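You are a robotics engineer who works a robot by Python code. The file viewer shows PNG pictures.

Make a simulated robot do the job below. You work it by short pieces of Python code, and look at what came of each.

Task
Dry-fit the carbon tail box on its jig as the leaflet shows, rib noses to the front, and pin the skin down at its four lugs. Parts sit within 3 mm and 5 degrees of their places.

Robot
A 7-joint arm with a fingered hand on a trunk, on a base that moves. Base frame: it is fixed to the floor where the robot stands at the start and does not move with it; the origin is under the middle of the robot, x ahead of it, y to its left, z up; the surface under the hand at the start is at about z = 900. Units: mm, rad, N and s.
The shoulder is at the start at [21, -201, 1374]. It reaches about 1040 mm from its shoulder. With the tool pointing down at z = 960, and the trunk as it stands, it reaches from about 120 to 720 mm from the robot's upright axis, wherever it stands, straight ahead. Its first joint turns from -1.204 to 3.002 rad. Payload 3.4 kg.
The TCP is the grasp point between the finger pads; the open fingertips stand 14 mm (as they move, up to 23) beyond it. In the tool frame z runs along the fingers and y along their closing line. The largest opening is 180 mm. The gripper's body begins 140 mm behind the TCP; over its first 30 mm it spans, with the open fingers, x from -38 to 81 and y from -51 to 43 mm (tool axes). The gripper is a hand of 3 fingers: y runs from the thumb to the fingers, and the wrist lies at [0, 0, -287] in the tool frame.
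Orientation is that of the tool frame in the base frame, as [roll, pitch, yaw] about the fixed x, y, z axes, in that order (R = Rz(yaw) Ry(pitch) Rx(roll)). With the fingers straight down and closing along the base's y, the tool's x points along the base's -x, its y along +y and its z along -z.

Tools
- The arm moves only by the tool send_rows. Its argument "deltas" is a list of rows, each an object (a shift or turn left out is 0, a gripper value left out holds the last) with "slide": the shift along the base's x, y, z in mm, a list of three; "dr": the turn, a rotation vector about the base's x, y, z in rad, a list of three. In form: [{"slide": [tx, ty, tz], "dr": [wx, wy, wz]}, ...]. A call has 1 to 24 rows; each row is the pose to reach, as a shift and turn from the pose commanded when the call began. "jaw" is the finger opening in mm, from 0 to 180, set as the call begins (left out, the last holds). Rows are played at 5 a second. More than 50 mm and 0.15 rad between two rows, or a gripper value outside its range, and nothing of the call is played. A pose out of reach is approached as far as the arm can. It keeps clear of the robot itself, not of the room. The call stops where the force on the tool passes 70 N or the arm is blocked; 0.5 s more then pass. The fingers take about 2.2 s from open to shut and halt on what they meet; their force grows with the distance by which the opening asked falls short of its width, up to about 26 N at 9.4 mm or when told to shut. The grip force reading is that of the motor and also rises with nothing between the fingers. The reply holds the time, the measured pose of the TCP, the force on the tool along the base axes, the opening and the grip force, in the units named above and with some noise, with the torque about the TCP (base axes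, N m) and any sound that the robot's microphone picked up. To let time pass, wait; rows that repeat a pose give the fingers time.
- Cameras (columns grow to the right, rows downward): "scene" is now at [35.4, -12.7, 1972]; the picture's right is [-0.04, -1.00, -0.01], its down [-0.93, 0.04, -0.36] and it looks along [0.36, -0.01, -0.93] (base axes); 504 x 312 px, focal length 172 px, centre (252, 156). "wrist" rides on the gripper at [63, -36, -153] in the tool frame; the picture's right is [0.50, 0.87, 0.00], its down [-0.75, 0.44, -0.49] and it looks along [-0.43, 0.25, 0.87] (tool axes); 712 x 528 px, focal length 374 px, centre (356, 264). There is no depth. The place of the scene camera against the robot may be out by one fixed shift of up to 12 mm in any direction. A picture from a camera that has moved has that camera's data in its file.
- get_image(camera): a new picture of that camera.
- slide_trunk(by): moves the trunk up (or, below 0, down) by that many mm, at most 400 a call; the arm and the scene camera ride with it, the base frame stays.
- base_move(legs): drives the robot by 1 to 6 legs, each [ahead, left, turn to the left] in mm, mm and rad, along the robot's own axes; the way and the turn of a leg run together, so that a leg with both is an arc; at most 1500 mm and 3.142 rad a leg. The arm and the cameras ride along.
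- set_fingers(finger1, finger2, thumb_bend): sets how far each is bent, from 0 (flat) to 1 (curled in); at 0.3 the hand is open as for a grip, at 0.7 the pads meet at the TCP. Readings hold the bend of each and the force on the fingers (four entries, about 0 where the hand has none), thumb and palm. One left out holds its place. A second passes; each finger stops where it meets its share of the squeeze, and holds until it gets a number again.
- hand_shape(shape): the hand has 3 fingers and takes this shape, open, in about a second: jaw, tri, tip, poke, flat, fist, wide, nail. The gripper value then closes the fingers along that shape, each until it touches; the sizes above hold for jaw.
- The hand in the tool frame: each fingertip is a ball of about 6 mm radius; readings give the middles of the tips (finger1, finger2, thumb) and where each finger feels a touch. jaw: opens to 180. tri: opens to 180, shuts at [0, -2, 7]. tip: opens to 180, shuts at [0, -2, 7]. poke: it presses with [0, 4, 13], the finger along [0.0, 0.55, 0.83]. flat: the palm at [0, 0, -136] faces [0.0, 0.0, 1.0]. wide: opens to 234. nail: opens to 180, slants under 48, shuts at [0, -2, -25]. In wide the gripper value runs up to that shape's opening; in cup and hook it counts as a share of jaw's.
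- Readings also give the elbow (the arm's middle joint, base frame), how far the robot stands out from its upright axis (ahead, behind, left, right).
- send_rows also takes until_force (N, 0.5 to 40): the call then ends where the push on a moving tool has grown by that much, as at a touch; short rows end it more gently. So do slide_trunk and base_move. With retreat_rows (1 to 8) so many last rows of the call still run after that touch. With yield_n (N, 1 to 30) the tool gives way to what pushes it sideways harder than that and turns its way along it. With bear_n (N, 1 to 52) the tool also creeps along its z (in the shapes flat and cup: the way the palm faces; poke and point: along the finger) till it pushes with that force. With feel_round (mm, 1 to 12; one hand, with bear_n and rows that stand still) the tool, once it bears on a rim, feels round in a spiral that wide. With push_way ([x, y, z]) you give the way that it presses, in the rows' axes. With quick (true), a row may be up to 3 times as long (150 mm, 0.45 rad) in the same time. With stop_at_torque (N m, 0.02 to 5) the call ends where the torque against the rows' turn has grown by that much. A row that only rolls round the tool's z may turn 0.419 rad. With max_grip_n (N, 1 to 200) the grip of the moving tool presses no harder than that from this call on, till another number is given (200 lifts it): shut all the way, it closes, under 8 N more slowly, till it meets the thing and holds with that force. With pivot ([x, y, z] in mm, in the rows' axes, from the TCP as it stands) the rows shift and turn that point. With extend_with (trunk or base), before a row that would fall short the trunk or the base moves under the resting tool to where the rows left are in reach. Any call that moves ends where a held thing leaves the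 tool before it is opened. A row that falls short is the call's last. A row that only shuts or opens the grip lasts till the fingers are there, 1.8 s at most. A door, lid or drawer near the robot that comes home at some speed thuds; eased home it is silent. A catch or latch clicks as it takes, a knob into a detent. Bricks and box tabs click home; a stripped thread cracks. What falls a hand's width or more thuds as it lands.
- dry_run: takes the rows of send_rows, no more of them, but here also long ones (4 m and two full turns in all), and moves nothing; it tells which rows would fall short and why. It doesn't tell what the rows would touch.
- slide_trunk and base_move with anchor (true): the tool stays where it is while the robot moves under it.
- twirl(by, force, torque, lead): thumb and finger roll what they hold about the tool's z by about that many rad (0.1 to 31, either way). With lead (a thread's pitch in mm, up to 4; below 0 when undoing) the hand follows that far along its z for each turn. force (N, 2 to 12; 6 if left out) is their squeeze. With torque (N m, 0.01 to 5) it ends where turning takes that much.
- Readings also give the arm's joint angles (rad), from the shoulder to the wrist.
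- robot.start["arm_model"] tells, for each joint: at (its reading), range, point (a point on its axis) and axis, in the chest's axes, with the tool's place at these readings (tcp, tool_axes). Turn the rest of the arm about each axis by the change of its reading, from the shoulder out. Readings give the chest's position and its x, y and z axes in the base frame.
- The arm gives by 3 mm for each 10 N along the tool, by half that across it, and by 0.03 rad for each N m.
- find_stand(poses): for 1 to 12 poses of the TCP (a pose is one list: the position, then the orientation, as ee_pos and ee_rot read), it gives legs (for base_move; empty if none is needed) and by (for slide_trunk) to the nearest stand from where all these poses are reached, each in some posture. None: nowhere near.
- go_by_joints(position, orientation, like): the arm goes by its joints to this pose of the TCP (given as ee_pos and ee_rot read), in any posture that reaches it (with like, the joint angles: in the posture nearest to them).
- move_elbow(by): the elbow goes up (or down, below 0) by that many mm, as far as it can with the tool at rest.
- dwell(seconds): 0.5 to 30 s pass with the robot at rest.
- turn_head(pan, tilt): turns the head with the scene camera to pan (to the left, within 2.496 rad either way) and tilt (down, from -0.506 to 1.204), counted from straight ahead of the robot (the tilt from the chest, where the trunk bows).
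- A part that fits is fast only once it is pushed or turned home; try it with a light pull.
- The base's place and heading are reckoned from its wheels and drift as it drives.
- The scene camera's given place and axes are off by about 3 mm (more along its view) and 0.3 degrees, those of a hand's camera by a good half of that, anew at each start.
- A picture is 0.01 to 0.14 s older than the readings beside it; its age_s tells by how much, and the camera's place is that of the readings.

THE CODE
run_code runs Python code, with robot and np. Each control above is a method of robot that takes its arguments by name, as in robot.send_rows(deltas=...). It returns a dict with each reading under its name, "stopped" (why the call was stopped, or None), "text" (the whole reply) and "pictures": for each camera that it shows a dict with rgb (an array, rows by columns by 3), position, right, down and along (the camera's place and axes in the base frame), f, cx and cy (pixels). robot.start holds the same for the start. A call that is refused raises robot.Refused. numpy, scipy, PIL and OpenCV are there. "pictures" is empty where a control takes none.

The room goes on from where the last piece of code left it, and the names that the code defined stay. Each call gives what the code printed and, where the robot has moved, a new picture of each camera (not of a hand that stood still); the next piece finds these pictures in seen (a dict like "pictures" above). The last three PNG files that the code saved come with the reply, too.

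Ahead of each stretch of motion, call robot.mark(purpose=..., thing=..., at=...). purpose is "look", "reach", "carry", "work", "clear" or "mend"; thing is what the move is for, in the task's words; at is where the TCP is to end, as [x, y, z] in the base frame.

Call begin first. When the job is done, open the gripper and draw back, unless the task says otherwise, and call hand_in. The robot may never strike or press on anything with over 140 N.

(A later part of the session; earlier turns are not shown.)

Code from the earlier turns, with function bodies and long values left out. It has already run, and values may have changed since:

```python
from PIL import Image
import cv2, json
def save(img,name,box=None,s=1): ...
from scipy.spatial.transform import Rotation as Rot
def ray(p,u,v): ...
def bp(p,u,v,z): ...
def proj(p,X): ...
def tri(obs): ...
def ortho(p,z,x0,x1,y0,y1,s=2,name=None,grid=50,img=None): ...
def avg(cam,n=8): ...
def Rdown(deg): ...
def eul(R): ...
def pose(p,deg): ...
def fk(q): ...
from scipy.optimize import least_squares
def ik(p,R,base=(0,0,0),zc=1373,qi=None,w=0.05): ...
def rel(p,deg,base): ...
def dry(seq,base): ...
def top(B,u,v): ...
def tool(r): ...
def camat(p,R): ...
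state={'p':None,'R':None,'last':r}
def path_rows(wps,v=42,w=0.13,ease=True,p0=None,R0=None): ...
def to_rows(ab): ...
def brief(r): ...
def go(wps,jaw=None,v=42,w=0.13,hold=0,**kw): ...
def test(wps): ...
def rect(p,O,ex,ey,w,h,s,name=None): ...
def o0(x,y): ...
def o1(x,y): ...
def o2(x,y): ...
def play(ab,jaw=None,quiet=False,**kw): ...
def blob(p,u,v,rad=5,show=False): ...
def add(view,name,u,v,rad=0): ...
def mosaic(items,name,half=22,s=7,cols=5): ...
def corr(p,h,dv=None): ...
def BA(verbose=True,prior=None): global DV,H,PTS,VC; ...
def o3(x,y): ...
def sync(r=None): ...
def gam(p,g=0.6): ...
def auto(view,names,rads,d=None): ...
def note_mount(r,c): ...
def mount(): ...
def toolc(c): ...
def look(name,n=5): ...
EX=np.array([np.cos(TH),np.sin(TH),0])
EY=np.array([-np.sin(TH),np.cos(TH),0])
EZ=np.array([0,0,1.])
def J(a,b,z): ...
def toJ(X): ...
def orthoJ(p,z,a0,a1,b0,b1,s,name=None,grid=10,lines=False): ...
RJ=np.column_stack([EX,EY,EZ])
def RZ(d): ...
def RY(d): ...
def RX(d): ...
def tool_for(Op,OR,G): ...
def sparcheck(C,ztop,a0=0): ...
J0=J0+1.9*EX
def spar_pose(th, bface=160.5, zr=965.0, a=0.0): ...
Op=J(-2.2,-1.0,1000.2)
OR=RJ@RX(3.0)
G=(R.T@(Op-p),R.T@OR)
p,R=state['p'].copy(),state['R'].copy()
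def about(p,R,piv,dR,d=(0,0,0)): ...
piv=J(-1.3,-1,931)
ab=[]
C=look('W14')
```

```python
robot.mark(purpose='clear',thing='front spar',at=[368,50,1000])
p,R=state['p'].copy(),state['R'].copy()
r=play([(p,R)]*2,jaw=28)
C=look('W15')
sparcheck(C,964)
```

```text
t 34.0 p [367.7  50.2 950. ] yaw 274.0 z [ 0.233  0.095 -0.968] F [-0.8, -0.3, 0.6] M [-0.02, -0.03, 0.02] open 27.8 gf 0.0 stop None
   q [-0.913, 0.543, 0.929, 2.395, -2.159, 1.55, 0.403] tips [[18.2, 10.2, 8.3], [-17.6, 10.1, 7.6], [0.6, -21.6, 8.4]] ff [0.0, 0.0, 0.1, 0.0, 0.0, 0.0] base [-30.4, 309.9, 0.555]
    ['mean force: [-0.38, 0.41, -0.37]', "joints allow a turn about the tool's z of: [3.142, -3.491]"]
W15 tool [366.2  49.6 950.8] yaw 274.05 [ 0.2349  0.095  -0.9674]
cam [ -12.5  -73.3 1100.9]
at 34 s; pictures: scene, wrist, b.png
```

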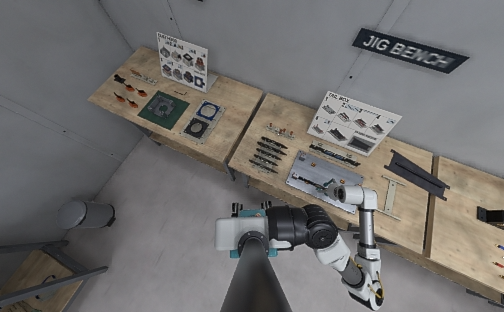

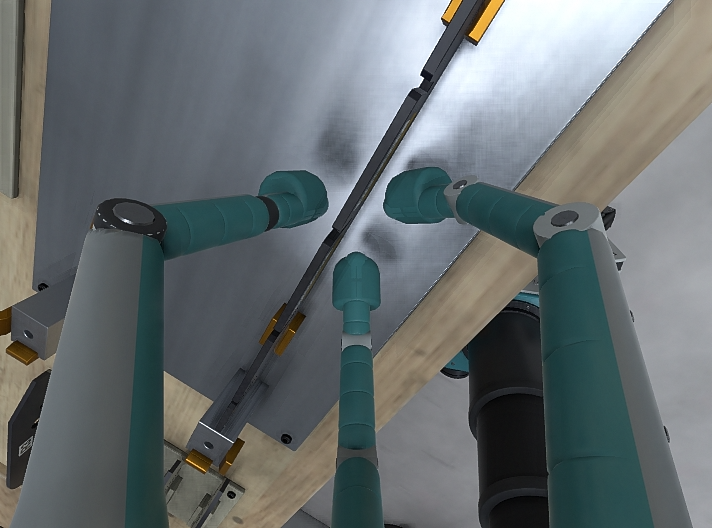

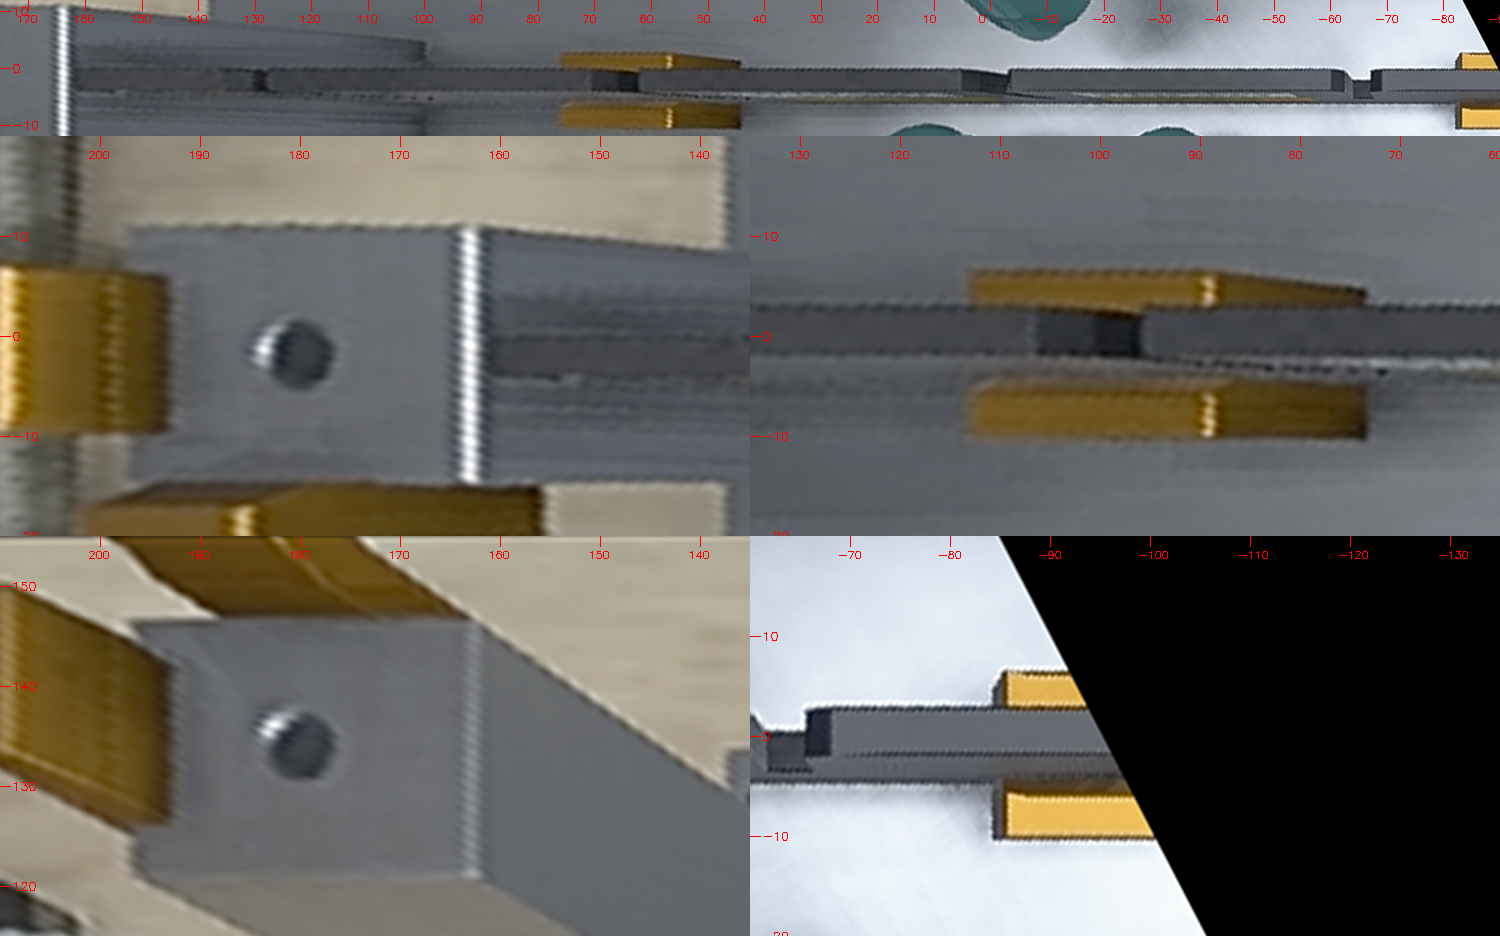

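```python
p,R=state['p'].copy(),state['R'].copy()
robot.mark(purpose='reach',thing='rear spar',at=[612,67,929])
Rg=Rdown(274.2)
r=go([(p+[0,0,38],R),(p+[25,2,58],R),((585,65,1003),Rg),((612,67,980),Rg)],jaw=30,v=34,w=0.08,hold=1)
C=look('W16')
def rectJ(C,O,ang,l0,l1,z0,z1,s,name=None):
    e=RZ(ang)@np.array([0,-1.,0])
    o=rect(C,np.array([O[0],O[1],z1])+e*l0,e,-EZ,l1-l0,z1-z0,s).copy()
    for l in np.arange(np.ceil(l0/10)*10,l1,10):
        c=int(round((l-l0)*s));cv2.line(o,(c,0),(c,8),(255,0,0),1);cv2.putText(o,str(int(l)),(c-10,20),0,0.33,(255,0,0),1)
    for z in np.arange(np.ceil(z0/10)*10,z1,10):
        c=int(round((z1-z)*s));cv2.line(o,(0,c),(8,c),(255,0,0),1);cv2.putText(o,str(int(z)),(10,c+4),0,0.35,(255,0,0),1)
    if name: Image.fromarray(o).save(name)
    return o
rectJ(gam(VC['W2']),(612.9,67.2),4.2,-175,175,895,970,4.3,'a.png')
o=ortho(gam(C),955,590,650,-20,250,5.5,None,grid=10)
for t in [[0,0,0]]:
    X=state['p'];cv2.drawMarker(o,(int((250-X[1])*5.5),int((650-X[0])*5.5)),(255,0,0),cv2.MARKER_CROSS,12,1)
Image.fromarray(o).save('b.png')
```

```text
t 37.8 p [613.3  65.9 978.9] yaw 274.29 z [ 0.004 -0.002 -1.   ] F [0.3, -0.6, 0.3] M [0.02, -0.01, 0.02] open 29.0 gf 0.1 stop None
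   q [0.113, 1.318, -0.115, 1.534, -1.833, 1.557, 0.475] tips [[18.7, 9.7, 9.0], [-19.2, 11.4, 7.2], [0.2, -20.3, 7.1]] ff [0.0, 0.0, 0.1, 0.0, 0.1, 0.1] base [-30.4, 309.9, 0.555]
    ["joints allow a turn about the tool's z of: [2.793, -3.491]"]
W16 tool [612.2  66.  978.5] yaw 274.25 [ 4.8e-03 -9.0e-04 -1.0e+00]
at 38 s; pictures: scene, wrist, a.png, b.png
```

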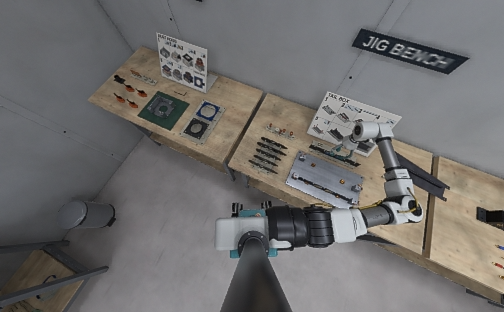

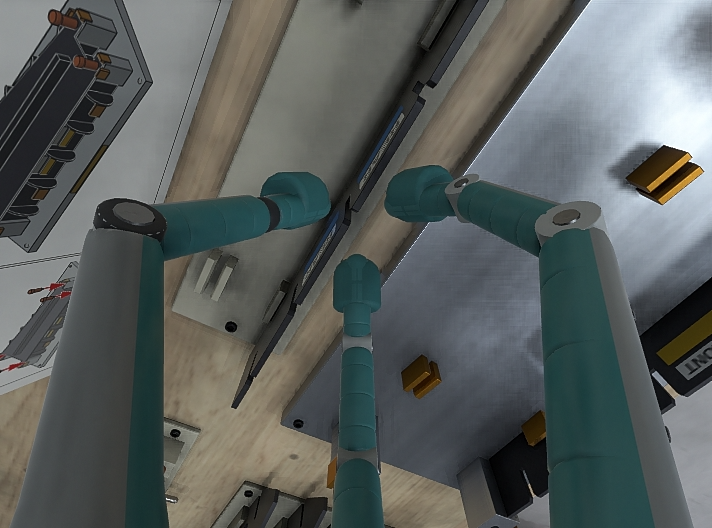

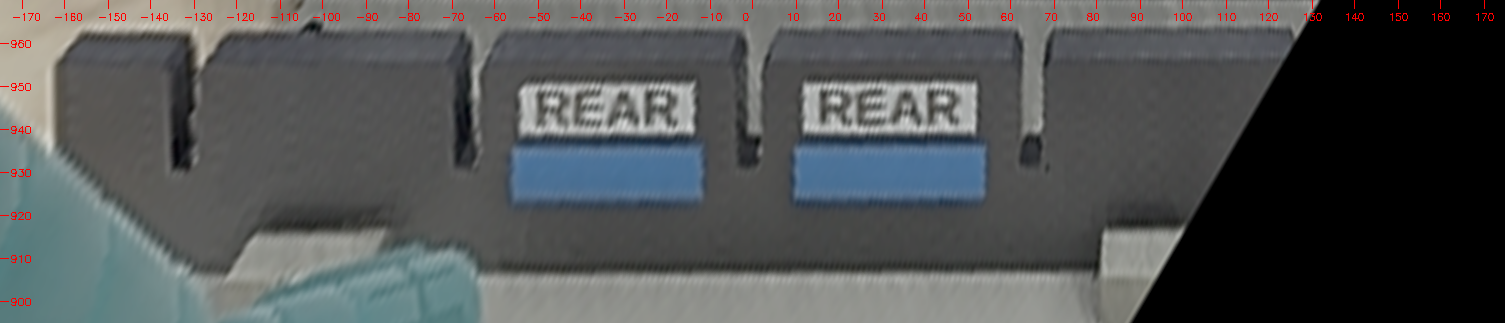

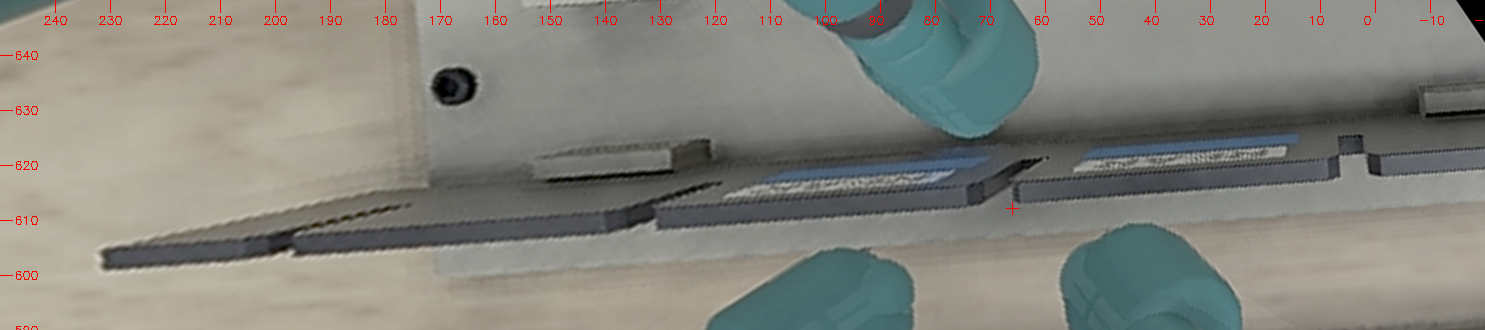

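```python
r=go([((612.6,69.5,966),Rg),((612.6,69.5,928.5),Rg)],v=12,until_force=4)
if not r['stopped']:
    r=play([(state['p'],state['R'])]*3,jaw=0)
C=look('W17')
save(gam(C)['rgb'],'a.png',None,2)
o=ortho(gam(C),955,590,650,-20,250,5.5,'b.png',grid=10)
```

```text
t 40.5 p [612.5  70.4 925.8] yaw 274.34 z [-0.005 -0.004 -1.   ] F [0.5, -0.1, -0.4] M [0.03, 0.0, 0.01] open 29.0 gf 0.0 stop None
   q [0.141, 1.237, -0.183, 1.477, -1.902, 1.511, 0.45] tips [[18.7, 9.7, 9.0], [-19.2, 11.4, 7.2], [0.2, -20.3, 7.1]] ff [0.0, 0.0, 0.0, 0.1, 0.0, 0.0] base [-30.4, 309.9, 0.555]
    ["joints allow a turn about the tool's z of: [2.967, -3.316]"]
t 42.5 p [612.6  70.4 925.5] yaw 274.34 z [-0.005 -0.004 -1.   ] F [-0.2, 0.1, -0.5] M [0.01, -0.01, 0.02] open 4.9 gf 25.9 stop None
   q [0.141, 1.237, -0.183, 1.477, -1.902, 1.511, 0.45] tips [[1.0, 5.3, 5.6], [-3.1, 4.9, 4.8], [-0.3, -5.6, 6.0]] ff [0.1, 0.0, 0.1, 0.1, 25.9, 0.0] base [-30.4, 309.9, 0.555]
    ['mean force: [-0.43, -0.17, 0.16]', 'touch: [-, -, [0.1, -2.3, 6.1]]', "joints allow a turn about the tool's z of: [2.967, -3.316]"]
W17 tool [613.2  69.  926.4] yaw 274.36 [-0.0074 -0.0025 -1.    ]
at 42 s; pictures: scene, wrist, a.png, b.png
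```

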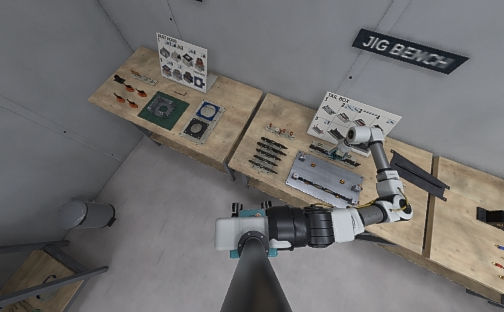

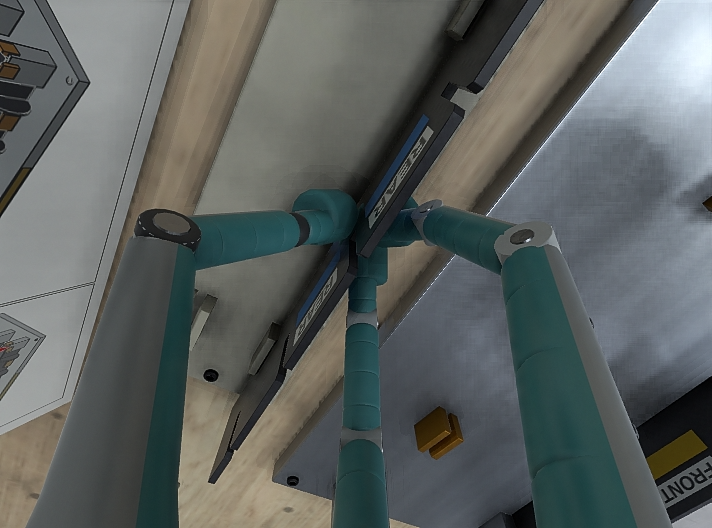

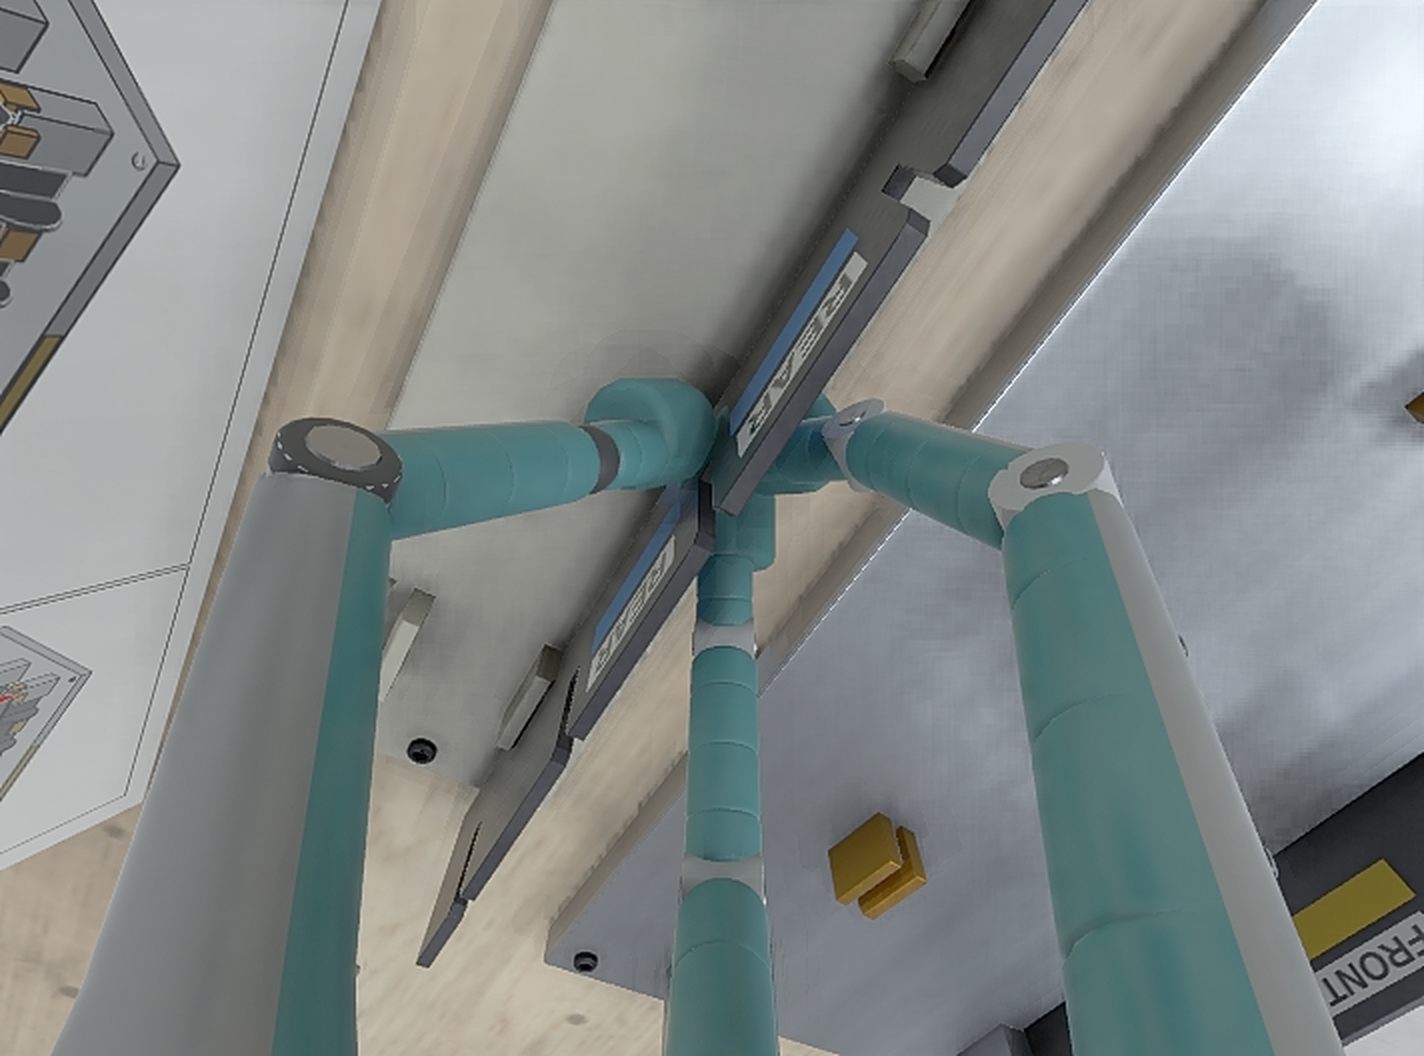

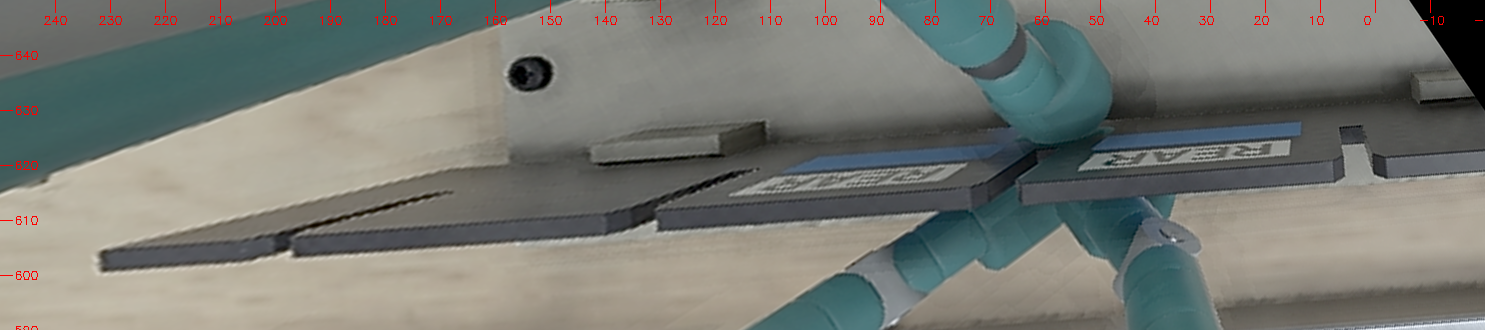

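```python
from scipy.ndimage import map_coordinates,gaussian_filter
def handmask(p):
    im=cv2.GaussianBlur(p['rgb'],(0,0),1).astype(float)
    teal=((im[...,1]>im[...,0]*1.35+3)&(im[...,1]>im[...,2]*0.85)).astype(np.uint8)
    m=cv2.morphologyEx(teal,cv2.MORPH_OPEN,np.ones((3,3)))
    for poly in ([(45,528),(132,235),(134,208),(170,204),(205,214),(202,270),(184,528)],[(488,225),(530,215),(560,228),(680,528),(528,528),(498,270)],[(335,305),(385,305),(390,528),(330,528)],[(405,195),(445,195),(445,245),(420,245)]):
        cv2.fillPoly(m,[np.array(poly,np.int32)],1)
    return cv2.dilate(m,np.ones((5,5)))>0
def samples(segs,step=2.0):
    P=[];D=[]
    for a,b in segs:
        a=np.array(a,float);b=np.array(b,float);L=np.linalg.norm(b-a);n=max(int(L/step),1)
        for t in (np.arange(n)+0.5)/n: P.append(a+t*(b-a));D.append((b-a)/L)
    return np.array(P),np.array(D)
def edgefit(C,segs,O,R,free=(1,1,1,1,1,1),rng=(5,3,2,1.5,1.5),mask=None,prior=(5,5,5,.1,.1,.1),step=1.5,name=None,box=None,s=3,thr=2.0,usemask=True):
    P,D=samples(segs,step);g=(255*(C['rgb']/255.)**0.7);g=gaussian_filter(g,(0.6,0.6,0))
    mask=(handmask(C) if usemask else np.zeros(g.shape[:2],bool)) if mask is None else mask
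    free=np.array(free,bool);x=np.zeros(6);O=np.array(O,float)
    def pose_(x): return O+R@x[:3],R@Rot.from_rotvec(x[3:]).as_matrix()
    for rg in rng:
        o,r_=pose_(x);X=o+P@r_.T;uv=proj(C,X);t=proj(C,X+0.1*D@r_.T)-uv;t/=np.linalg.norm(t,axis=1)[:,None]+1e-9;n=np.c_[-t[:,1],t[:,0]]
        ok=(uv[:,0]>4)&(uv[:,0]<g.shape[1]-4)&(uv[:,1]>4)&(uv[:,1]<g.shape[0]-4)&((X-C['position'])@C['along']>0)
        ok[ok]&=~mask[uv[ok,1].astype(int),uv[ok,0].astype(int)]
        ss=np.arange(-rg-0.5,rg+0.51,0.125)
        prof=0
        for k in (-1,0,1):
            q=uv[:,None]+ss[None,:,None]*n[:,None]+k*0.7*t[:,None]-0.5
            prof=prof+np.stack([map_coordinates(g[...,c],[q[...,1],q[...,0]],order=1,mode='nearest') for c in range(3)],-1)/3
        gr=np.linalg.norm(prof[:,8:]-prof[:,:-8],axis=-1)/np.sqrt(3);sc=ss[4:-4]
        i=(gr*np.exp(-(sc/rg)**2*0.5)).argmax(1)
        w0=np.exp(-((sc[None]-sc[i][:,None])/0.9)**2)*np.maximum(gr-0.6*gr[np.arange(len(i)),i][:,None],0)
        off=(w0*sc).sum(1)/(w0.sum(1)+1e-9);st=gr[np.arange(len(i)),i]
        ok&=(st>thr)&(i>0)&(i<len(sc)-1)
        tgt=uv+off[:,None]*n;w=np.clip(st/12,0.2,1)
        def f(y):
            xx=x.copy();xx[free]=y;o,r_=pose_(xx)
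            return np.r_[(((proj(C,o+P[ok]@r_.T)-tgt[ok])*n[ok]).sum(1)*w[ok])/0.4,(xx/np.array(prior))[free]]
        sol=least_squares(f,x[free],loss='cauchy',x_scale=np.array([1,1,1,.01,.01,.01])[free]);x[free]=sol.x
    o,r_=pose_(x);res=sol.fun[:ok.sum()]*0.4/w[ok]
    sd=np.sqrt(np.diag(np.linalg.inv(sol.jac.T@sol.jac)))
    print('  fit n',ok.sum(),'med',np.median(abs(res)).round(2),'d',x[:3].round(2),np.degrees(x[3:]).round(2),'sd',sd.round(3))
    if name: overlay(C,[(segs,o,r_)],name,box,s)
    return o,r_
def overlay(C,items,name,box=None,s=3,g=0.6):
    box=box or (0,0,712,528);im=gam(C,g)['rgb'][box[1]:box[3],box[0]:box[2]]
    im=cv2.resize(im,None,fx=s,fy=s,interpolation=cv2.INTER_CUBIC)
    for k,(segs,o,r_) in enumerate(items):
        P,D=samples(segs,1.5);X=o+P@r_.T;X=X[(X-C['position'])@C['along']>10];uv=(proj(C,X)-box[:2])*s-0.5
        for u,v in uv:
            if 0<=u<im.shape[1] and 0<=v<im.shape[0]: cv2.circle(im,(int(round(u*8)),int(round(v*8))),7,[(255,0,0),(0,255,0),(255,255,0),(255,0,255)][k%4],-1,cv2.LINE_AA,3)
    Image.fromarray(im).save(name)
def spar_segs(hl=161.3,pitch=65.64,side=1):
    S=[];c=[i*pitch for i in range(-2,3)];e=[-hl]+[v for x in c for v in (x-4.6,x+4.6)]+[hl]
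    for i in range(0,len(e),2):
        for x in (-2,2): S.append(((x,e[i]+1,0),(x,e[i+1]-1,0)))
    for y in e: S+= [((-1.2,y,0),(1.2,y,0))]*3
    S.append(((2*side,-hl+1,-50),(2*side,hl-1,-50)))
    S+=[((2*side,hl,-2),(2*side,hl,-48))]
    S+=[((2*side,-pitch+2.5,-7),(2*side,-pitch+2.5,-23)),((2*side,-pitch-2.5,-7),(2*side,-pitch-2.5,-23))]
    return S
SP=spar_segs()
SPtop=[sg for sg in SP if sg[0][2]>-30]
Op,OR=edgefit(C,SPtop,(615,69.4,956),RZ(4.2),name='a.png',box=(190,0,560,500),s=2.6,prior=(5,5,5,.1,.01,.1))
print(Op,Rot.from_matrix(OR).as_euler('xyz',degrees=True))
```

```text
fit n 330 med 0.13 d [-0.23 -0.97  0.23] [ 0.08  0.07 -0.09] sd [0.041 0.046 0.125 0.001 0.002 0.   ]
[614.84599964  68.41981356 956.22878221] [0.07893988 0.06554836 4.10700302]
at 42 s; pictures: a.png
```

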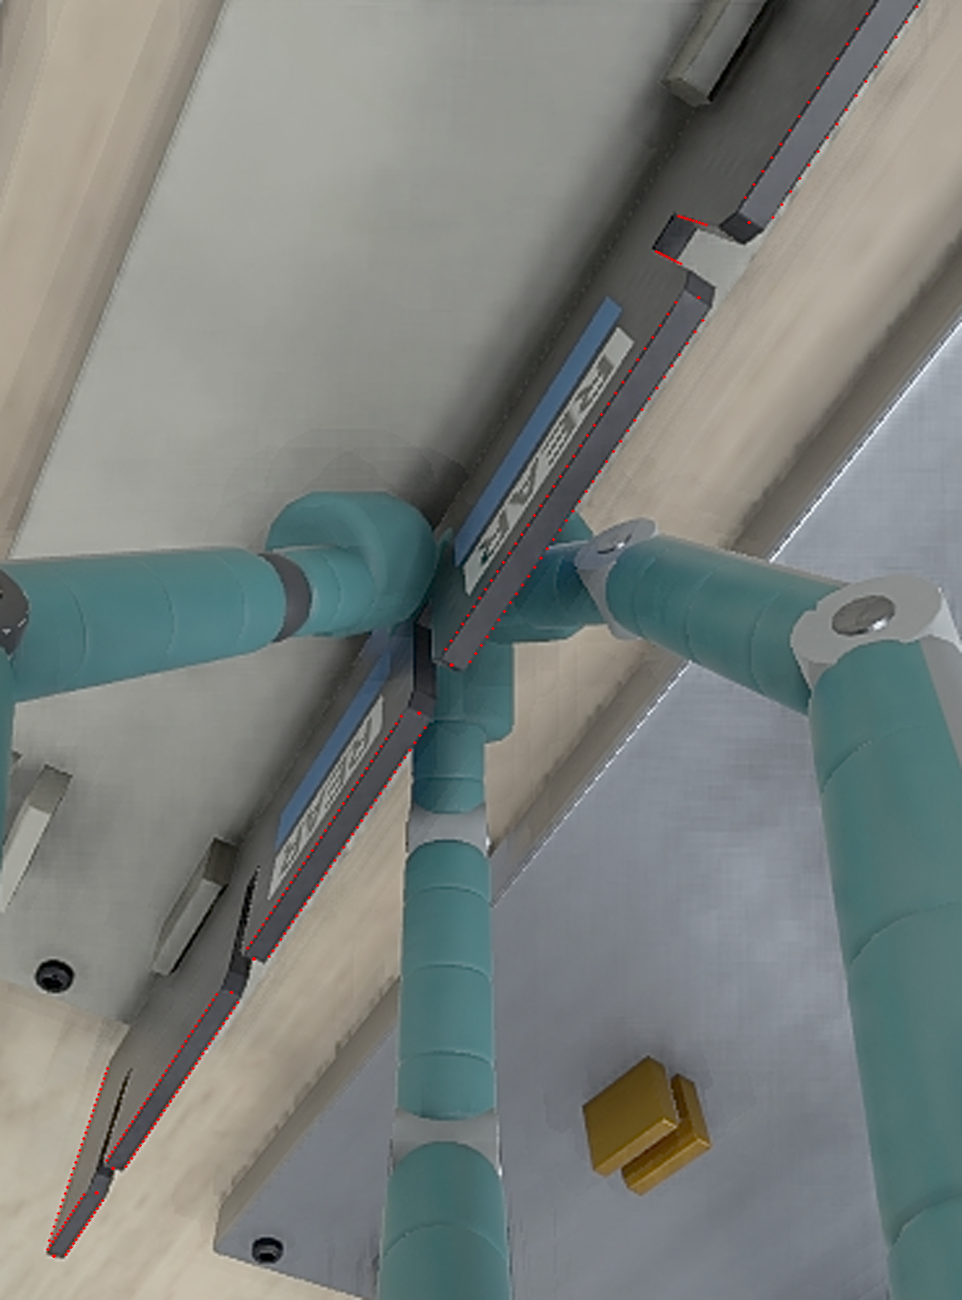

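```python
p,R=state['p'].copy(),state['R'].copy()
G=(R.T@(Op-p),R.T@OR);print(G)
J0=J0-1.0*EX
RR=RJ@RZ(-8.0)
pt,Rt=tool_for(J(110,0,964.5+50+6),RR,G);print(pt)
robot.mark(purpose='carry',thing='rear spar',at=list(map(float,pt-[0,0,57])))
r=go([(p+[0,0,50],R),(p+[-15,0,72],R),(pt+[20,1,8],Rt),(pt,Rt)],v=20,w=0.04,hold=2)
C=look('W18')
def held(G): return state['p']+state['R']@G[0],state['R']@G[1]
def showJ(O,R_,lab=''): print(lab,'J',toJ(O).round(2),'rot xyz',Rot.from_matrix(RJ.T@R_).as_euler('xyz',degrees=True).round(2))
Op,OR=edgefit(C,SP,*held(G),name='a.png',box=(190,0,560,500),s=2.6,rng=(7,4,2,1.5,1.5));showJ(Op,OR)
```

```text
(array([  0.72063642,  -1.32773218, -29.84208267]), array([[ 0.0044768 , -0.99998451,  0.00330668],
       [-0.99996966, -0.00445561,  0.00638962],
       [-0.00637479, -0.00333519, -0.99997412]]))
[484.43504523  59.82065151 990.66479046]
t 46.5 p [485.8  60.9 989.8] yaw 266.49 z [-0.001 -0.006 -1.   ] F [0.4, -0.1, -1.3] M [-0.04, -0.01, 0.0] open 4.9 gf 26.7 stop None
   q [-0.585, 1.155, 0.623, 1.97, -1.899, 1.7, 0.756] tips [[1.0, 5.3, 5.6], [-3.1, 4.9, 4.8], [-0.6, -6.0, 5.9]] ff [0.0, 0.1, 0.0, 0.0, 25.9, 0.0] base [-30.4, 309.9, 0.555]
    ['mean force: [0.12, -0.03, -1.0]', 'touch: [-, -, [-0.3, -2.3, 5.0]]', "joints allow a turn about the tool's z of: [2.443, -3.665]"]
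W18 tool [484.9  62.7 990.2] yaw 266.46 [-8.0e-04 -4.2e-03 -1.0e+00]
  fit n 268 med 0.54 d [-0.04 -0.06 -0.63] [ 1.33  2.69 -0.91] sd [0.052 0.051 0.138 0.001 0.001 0.   ]
 J [ 110.45    2.82 1019.39] rot xyz [ 1.26  2.37 -8.98]
at 46 s; pictures: scene, wrist, a.png
```

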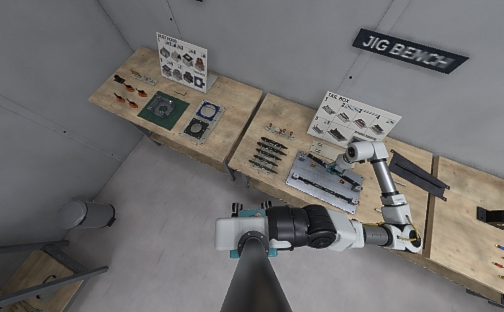

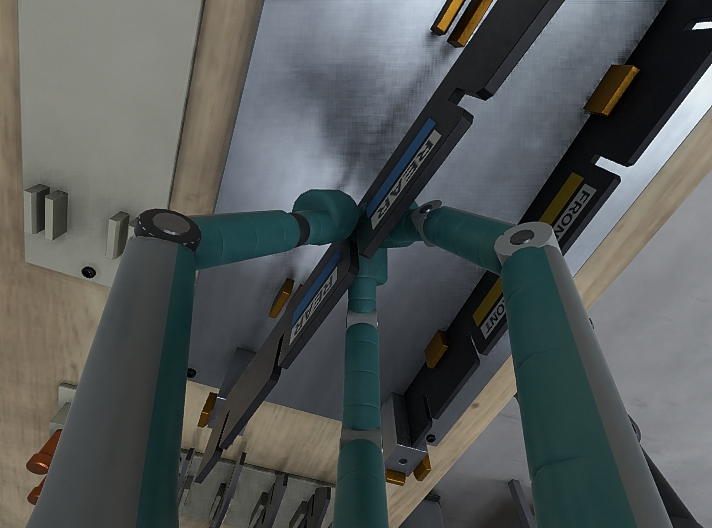

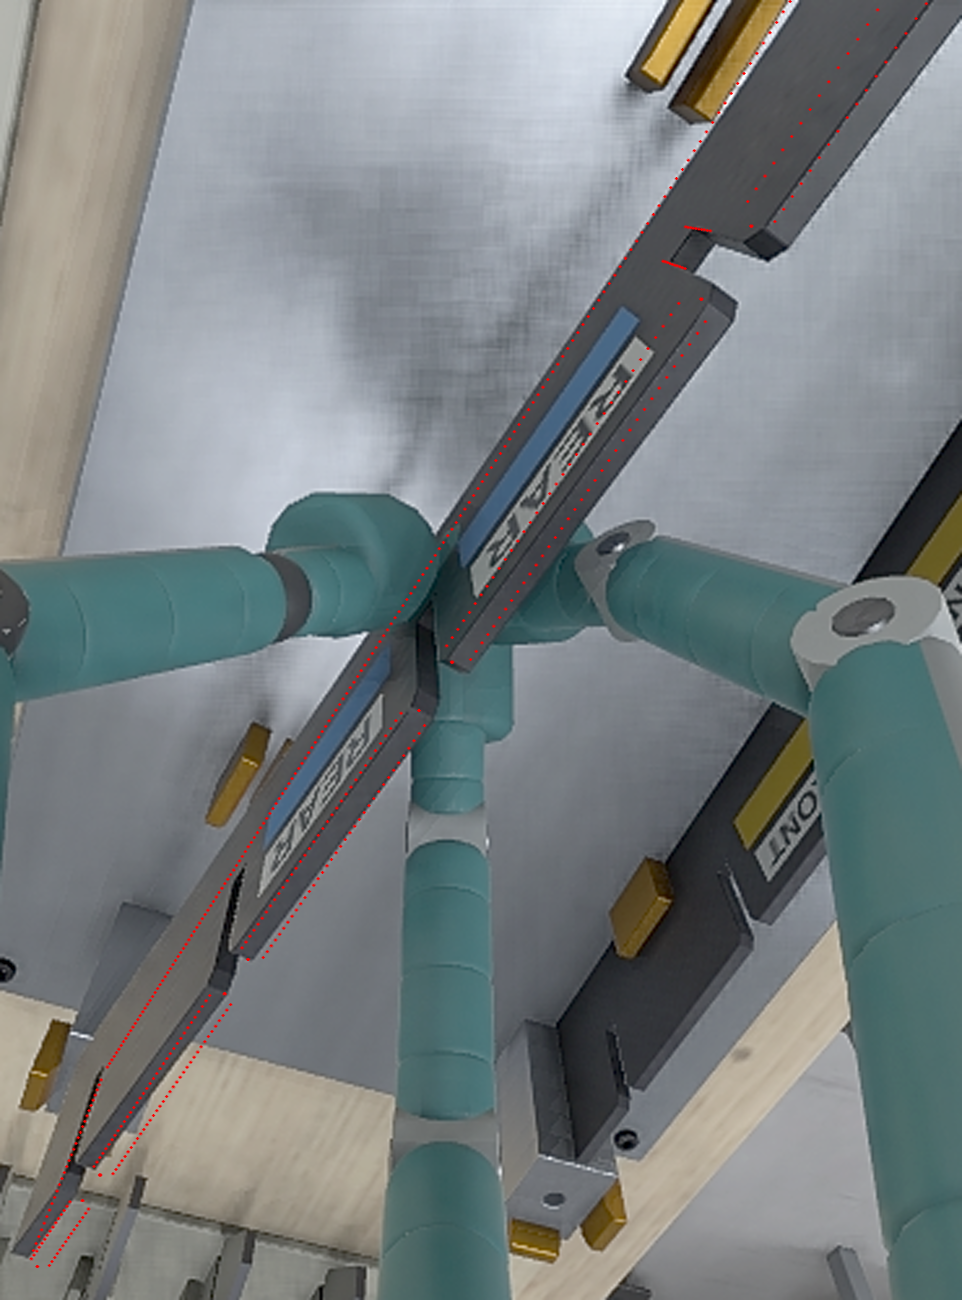

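```python
import io,contextlib
def score(C,segs,o,r_,mask):
    P,D=samples(segs,1.5);g=gaussian_filter(255*(C['rgb']/255.)**0.7,(0.6,0.6,0))
    X=o+P@r_.T;uv=proj(C,X);t=proj(C,X+0.1*D@r_.T)-uv;t/=np.linalg.norm(t,axis=1)[:,None]+1e-9;n=np.c_[-t[:,1],t[:,0]]
    ok=(uv[:,0]>4)&(uv[:,0]<707)&(uv[:,1]>4)&(uv[:,1]<523);ok[ok]&=~mask[uv[ok,1].astype(int),uv[ok,0].astype(int)]
    f=lambda q:np.stack([map_coordinates(g[...,c],[q[:,1]-.5,q[:,0]-.5],order=1) for c in range(3)],-1)
    d=np.linalg.norm(f(uv[ok]+0.7*n[ok])-f(uv[ok]-0.7*n[ok]),axis=1)/1.73
    return np.minimum(d,15).mean()
def multifit(C,segs,O,R,starts,name=None,box=None,s=3,**kw):
    m=handmask(C) if kw.get('usemask',True) else np.zeros((528,712),bool);out=[]
    for d in starts:
        with contextlib.redirect_stdout(io.StringIO()) as b:
            o,r_=edgefit(C,segs,O+R@np.array(d[:3],float),R@Rot.from_euler('xyz',d[3:],degrees=True).as_matrix(),mask=m,**kw)
        out.append((score(C,segs,o,r_,m),o,r_,b.getvalue()))
    out.sort(key=lambda a:-a[0]);print('scores',[round(a[0],1) for a in out[:6]],out[0][3],end='')
    if name: overlay(C,[(segs,out[0][1],out[0][2])],name,box,s)
    return out[0][1],out[0][2]
Op,OR=multifit(C,SP,*held(G),[(0,0,0,0,t,y) for y in (-4,-3,-2,-1,0,1) for t in (-2,0,2)],name='a.png',box=(190,0,560,500),s=2.6);showJ(Op,OR)
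# jig model (J coordinates)
def circ(c,r_,n=12): 
    a=np.linspace(0,2*np.pi,n+1);return [((c[0]+r_*np.cos(a[i]),c[1]+r_*np.sin(a[i]),c[2]),(c[0]+r_*np.cos(a[i+1]),c[1]+r_*np.sin(a[i+1]),c[2])) for i in range(n)]
o1_=orthoJ(gam(C,.7),964.5,-20,20,135,210,10)
o2_=orthoJ(gam(C,.7),931.5,105,145,60,135,10)
o3_=orthoJ(gam(C,.7),931.5,76,116,-135,-60,10)
o4_=orthoJ(gam(C,.7),964.5,120,160,135,210,10)
o0_=orthoJ(gam(C,.7),964,-12,12,-90,175,5.66);o0_=cv2.resize(o0_,(1500,o0_.shape[0]))
Image.fromarray(np.vstack([o0_,np.hstack([o1_,o2_]),np.hstack([o4_,o3_])])).save('b.png');print(toJ(C['position']))
```

```text
scores [np.float64(12.4), np.float64(12.4), np.float64(12.4), np.float64(12.4), np.float64(12.4), np.float64(12.4)]   fit n 478 med 0.13 d [-0.67 -0.3   0.15] [ 0.69  1.15 -0.75] sd [0.054 0.057 0.139 0.001 0.001 0.   ]
 J [ 109.77    2.7  1020.14] rot xyz [  0.67  -1.18 -10.83]
[ 137.17716425  -60.55893022 1141.55021661]
at 46 s; pictures: a.png, b.png
```

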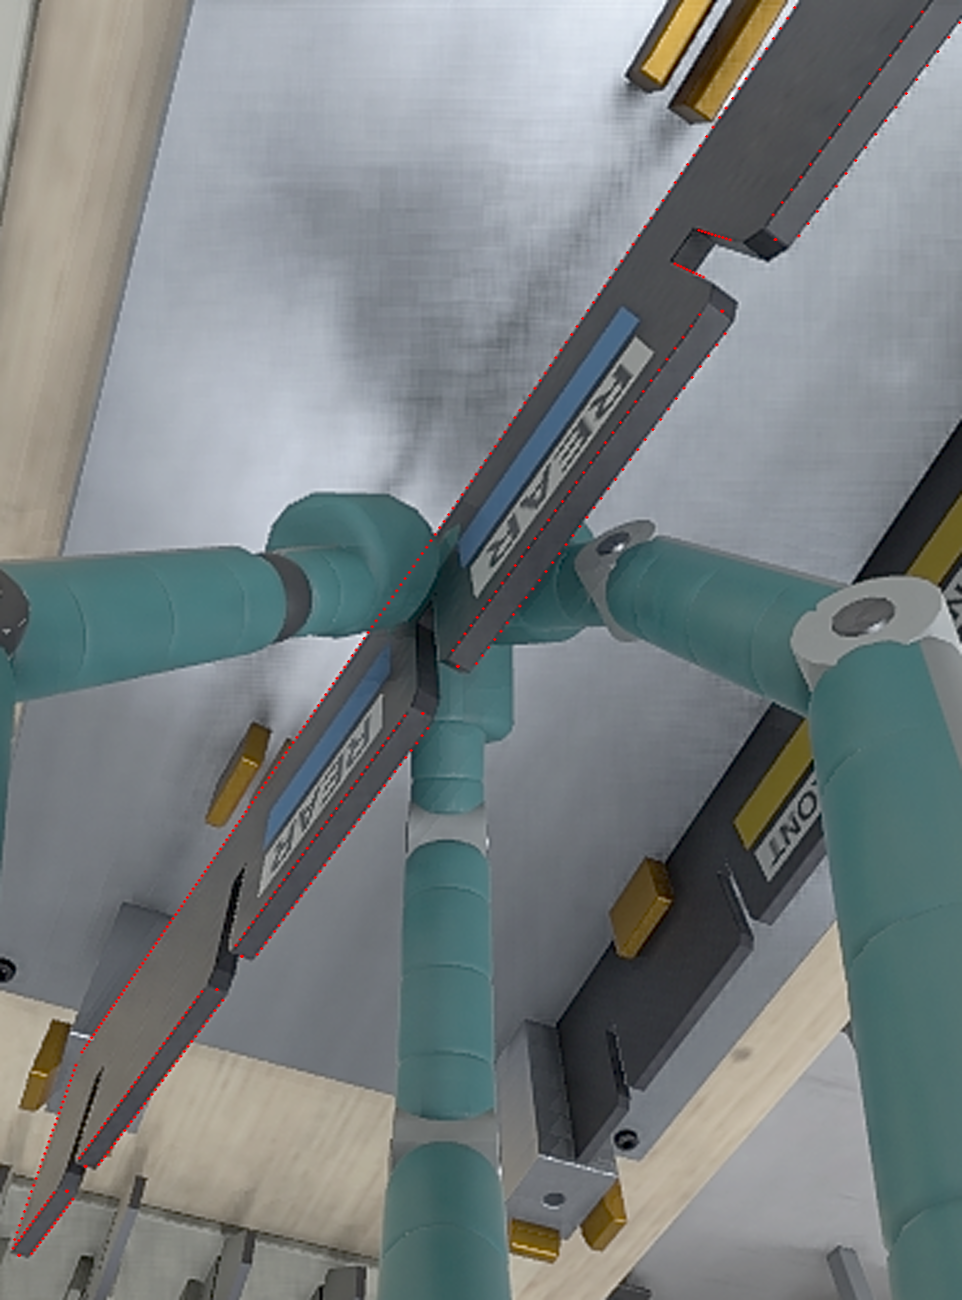

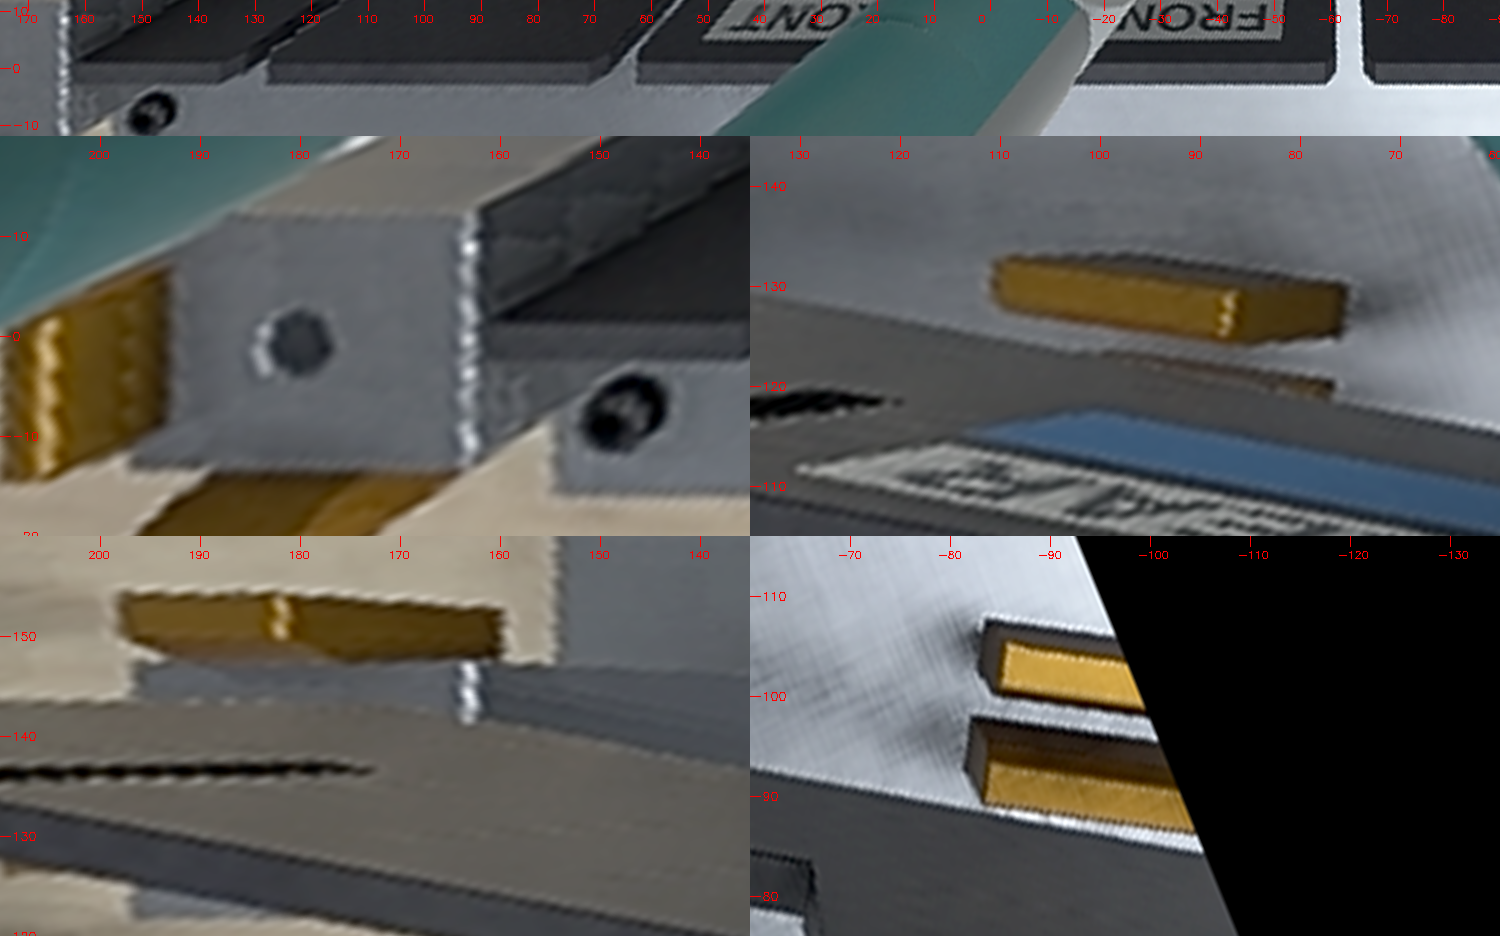

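```python
p,R=state['p'].copy(),state['R'].copy()
G=(R.T@(Op-p),R.T@OR)
pt,Rt=tool_for(J(109.4,1.5,1017.6),RR@RX(-0.2),G)
r=go([(pt,Rt)],v=3,w=0.015,hold=2)
C=look('W19')
Op,OR=multifit(C,SP,*held(G),[(0,0,0,0,t,y) for y in (-1,0,1) for t in (-1,1)]);showJ(Op,OR)
def rearcheck(C):
    o1_=orthoJ(gam(C,.7),964.5,-20,20,135,210,10)
    o2_=orthoJ(gam(C,.7),931.5,105,145,60,135,10)
    o3_=orthoJ(gam(C,.7),931.5,76,116,-135,-60,10)
    o4_=orthoJ(gam(C,.7),964.5,120,160,135,210,10)
    o0_=orthoJ(gam(C,.7),964,-12,12,-90,175,5.66);o0_=cv2.resize(o0_,(1500,o0_.shape[0]))
    Image.fromarray(np.vstack([o0_,np.hstack([o1_,o2_]),np.hstack([o4_,o3_])])).save('b.png');print(toJ(C['position']))
rearcheck(C)
for pnt in [(2,161.3,-50),(-2,161.3,-50),(2,-161.3,-50),(-2,-161.3,-50),(0,98.5,-50),(0,-98.5,-50)]: print(toJ(Op+OR@np.array(pnt)).round(2))
```

```text
t 48.1 p [483.9  58.9 989.2] yaw 269.24 z [-0.024 -0.015 -1.   ] F [0.2, 0.1, -1.3] M [-0.02, 0.01, 0.0] open 4.9 gf 25.7 stop None
   q [-0.583, 1.175, 0.606, 1.951, -1.885, 1.702, 0.709] tips [[1.0, 5.3, 5.6], [-3.1, 4.9, 4.8], [-0.6, -6.0, 5.9]] ff [0.0, 0.0, 0.1, 0.1, 26.0, 0.1] base [-30.4, 309.9, 0.555]
    ['mean force: [0.13, -0.06, -0.75]', 'touch: [-, -, [-0.5, -3.0, 4.9]]', "joints allow a turn about the tool's z of: [2.443, -3.665]"]
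W19 tool [483.3  60.5 989.1] yaw 269.31 [-0.023  -0.0133 -0.9996]
scores [np.float64(12.3), np.float64(12.3), np.float64(12.3), np.float64(12.3), np.float64(12.3), np.float64(12.3)]   fit n 476 med 0.12 d [-0.01  0.03  0.05] [0.01 1.03 1.  ] sd [0.053 0.055 0.14  0.001 0.001 0.   ]
 J [1.08730e+02 9.30000e-01 1.01907e+03] rot xyz [ 0.08  0.1  -7.99]
[ 141.98880443  -60.03374561 1140.13328037]
[133.07 160.46 969.28]
[129.11 161.02 969.28]
[  88.21 -159.    968.85]
[  84.25 -158.45  968.85]
[122.35  98.55 969.2 ]
[ 94.96 -96.54 968.93]
at 48 s; pictures: scene, wrist, b.png
```

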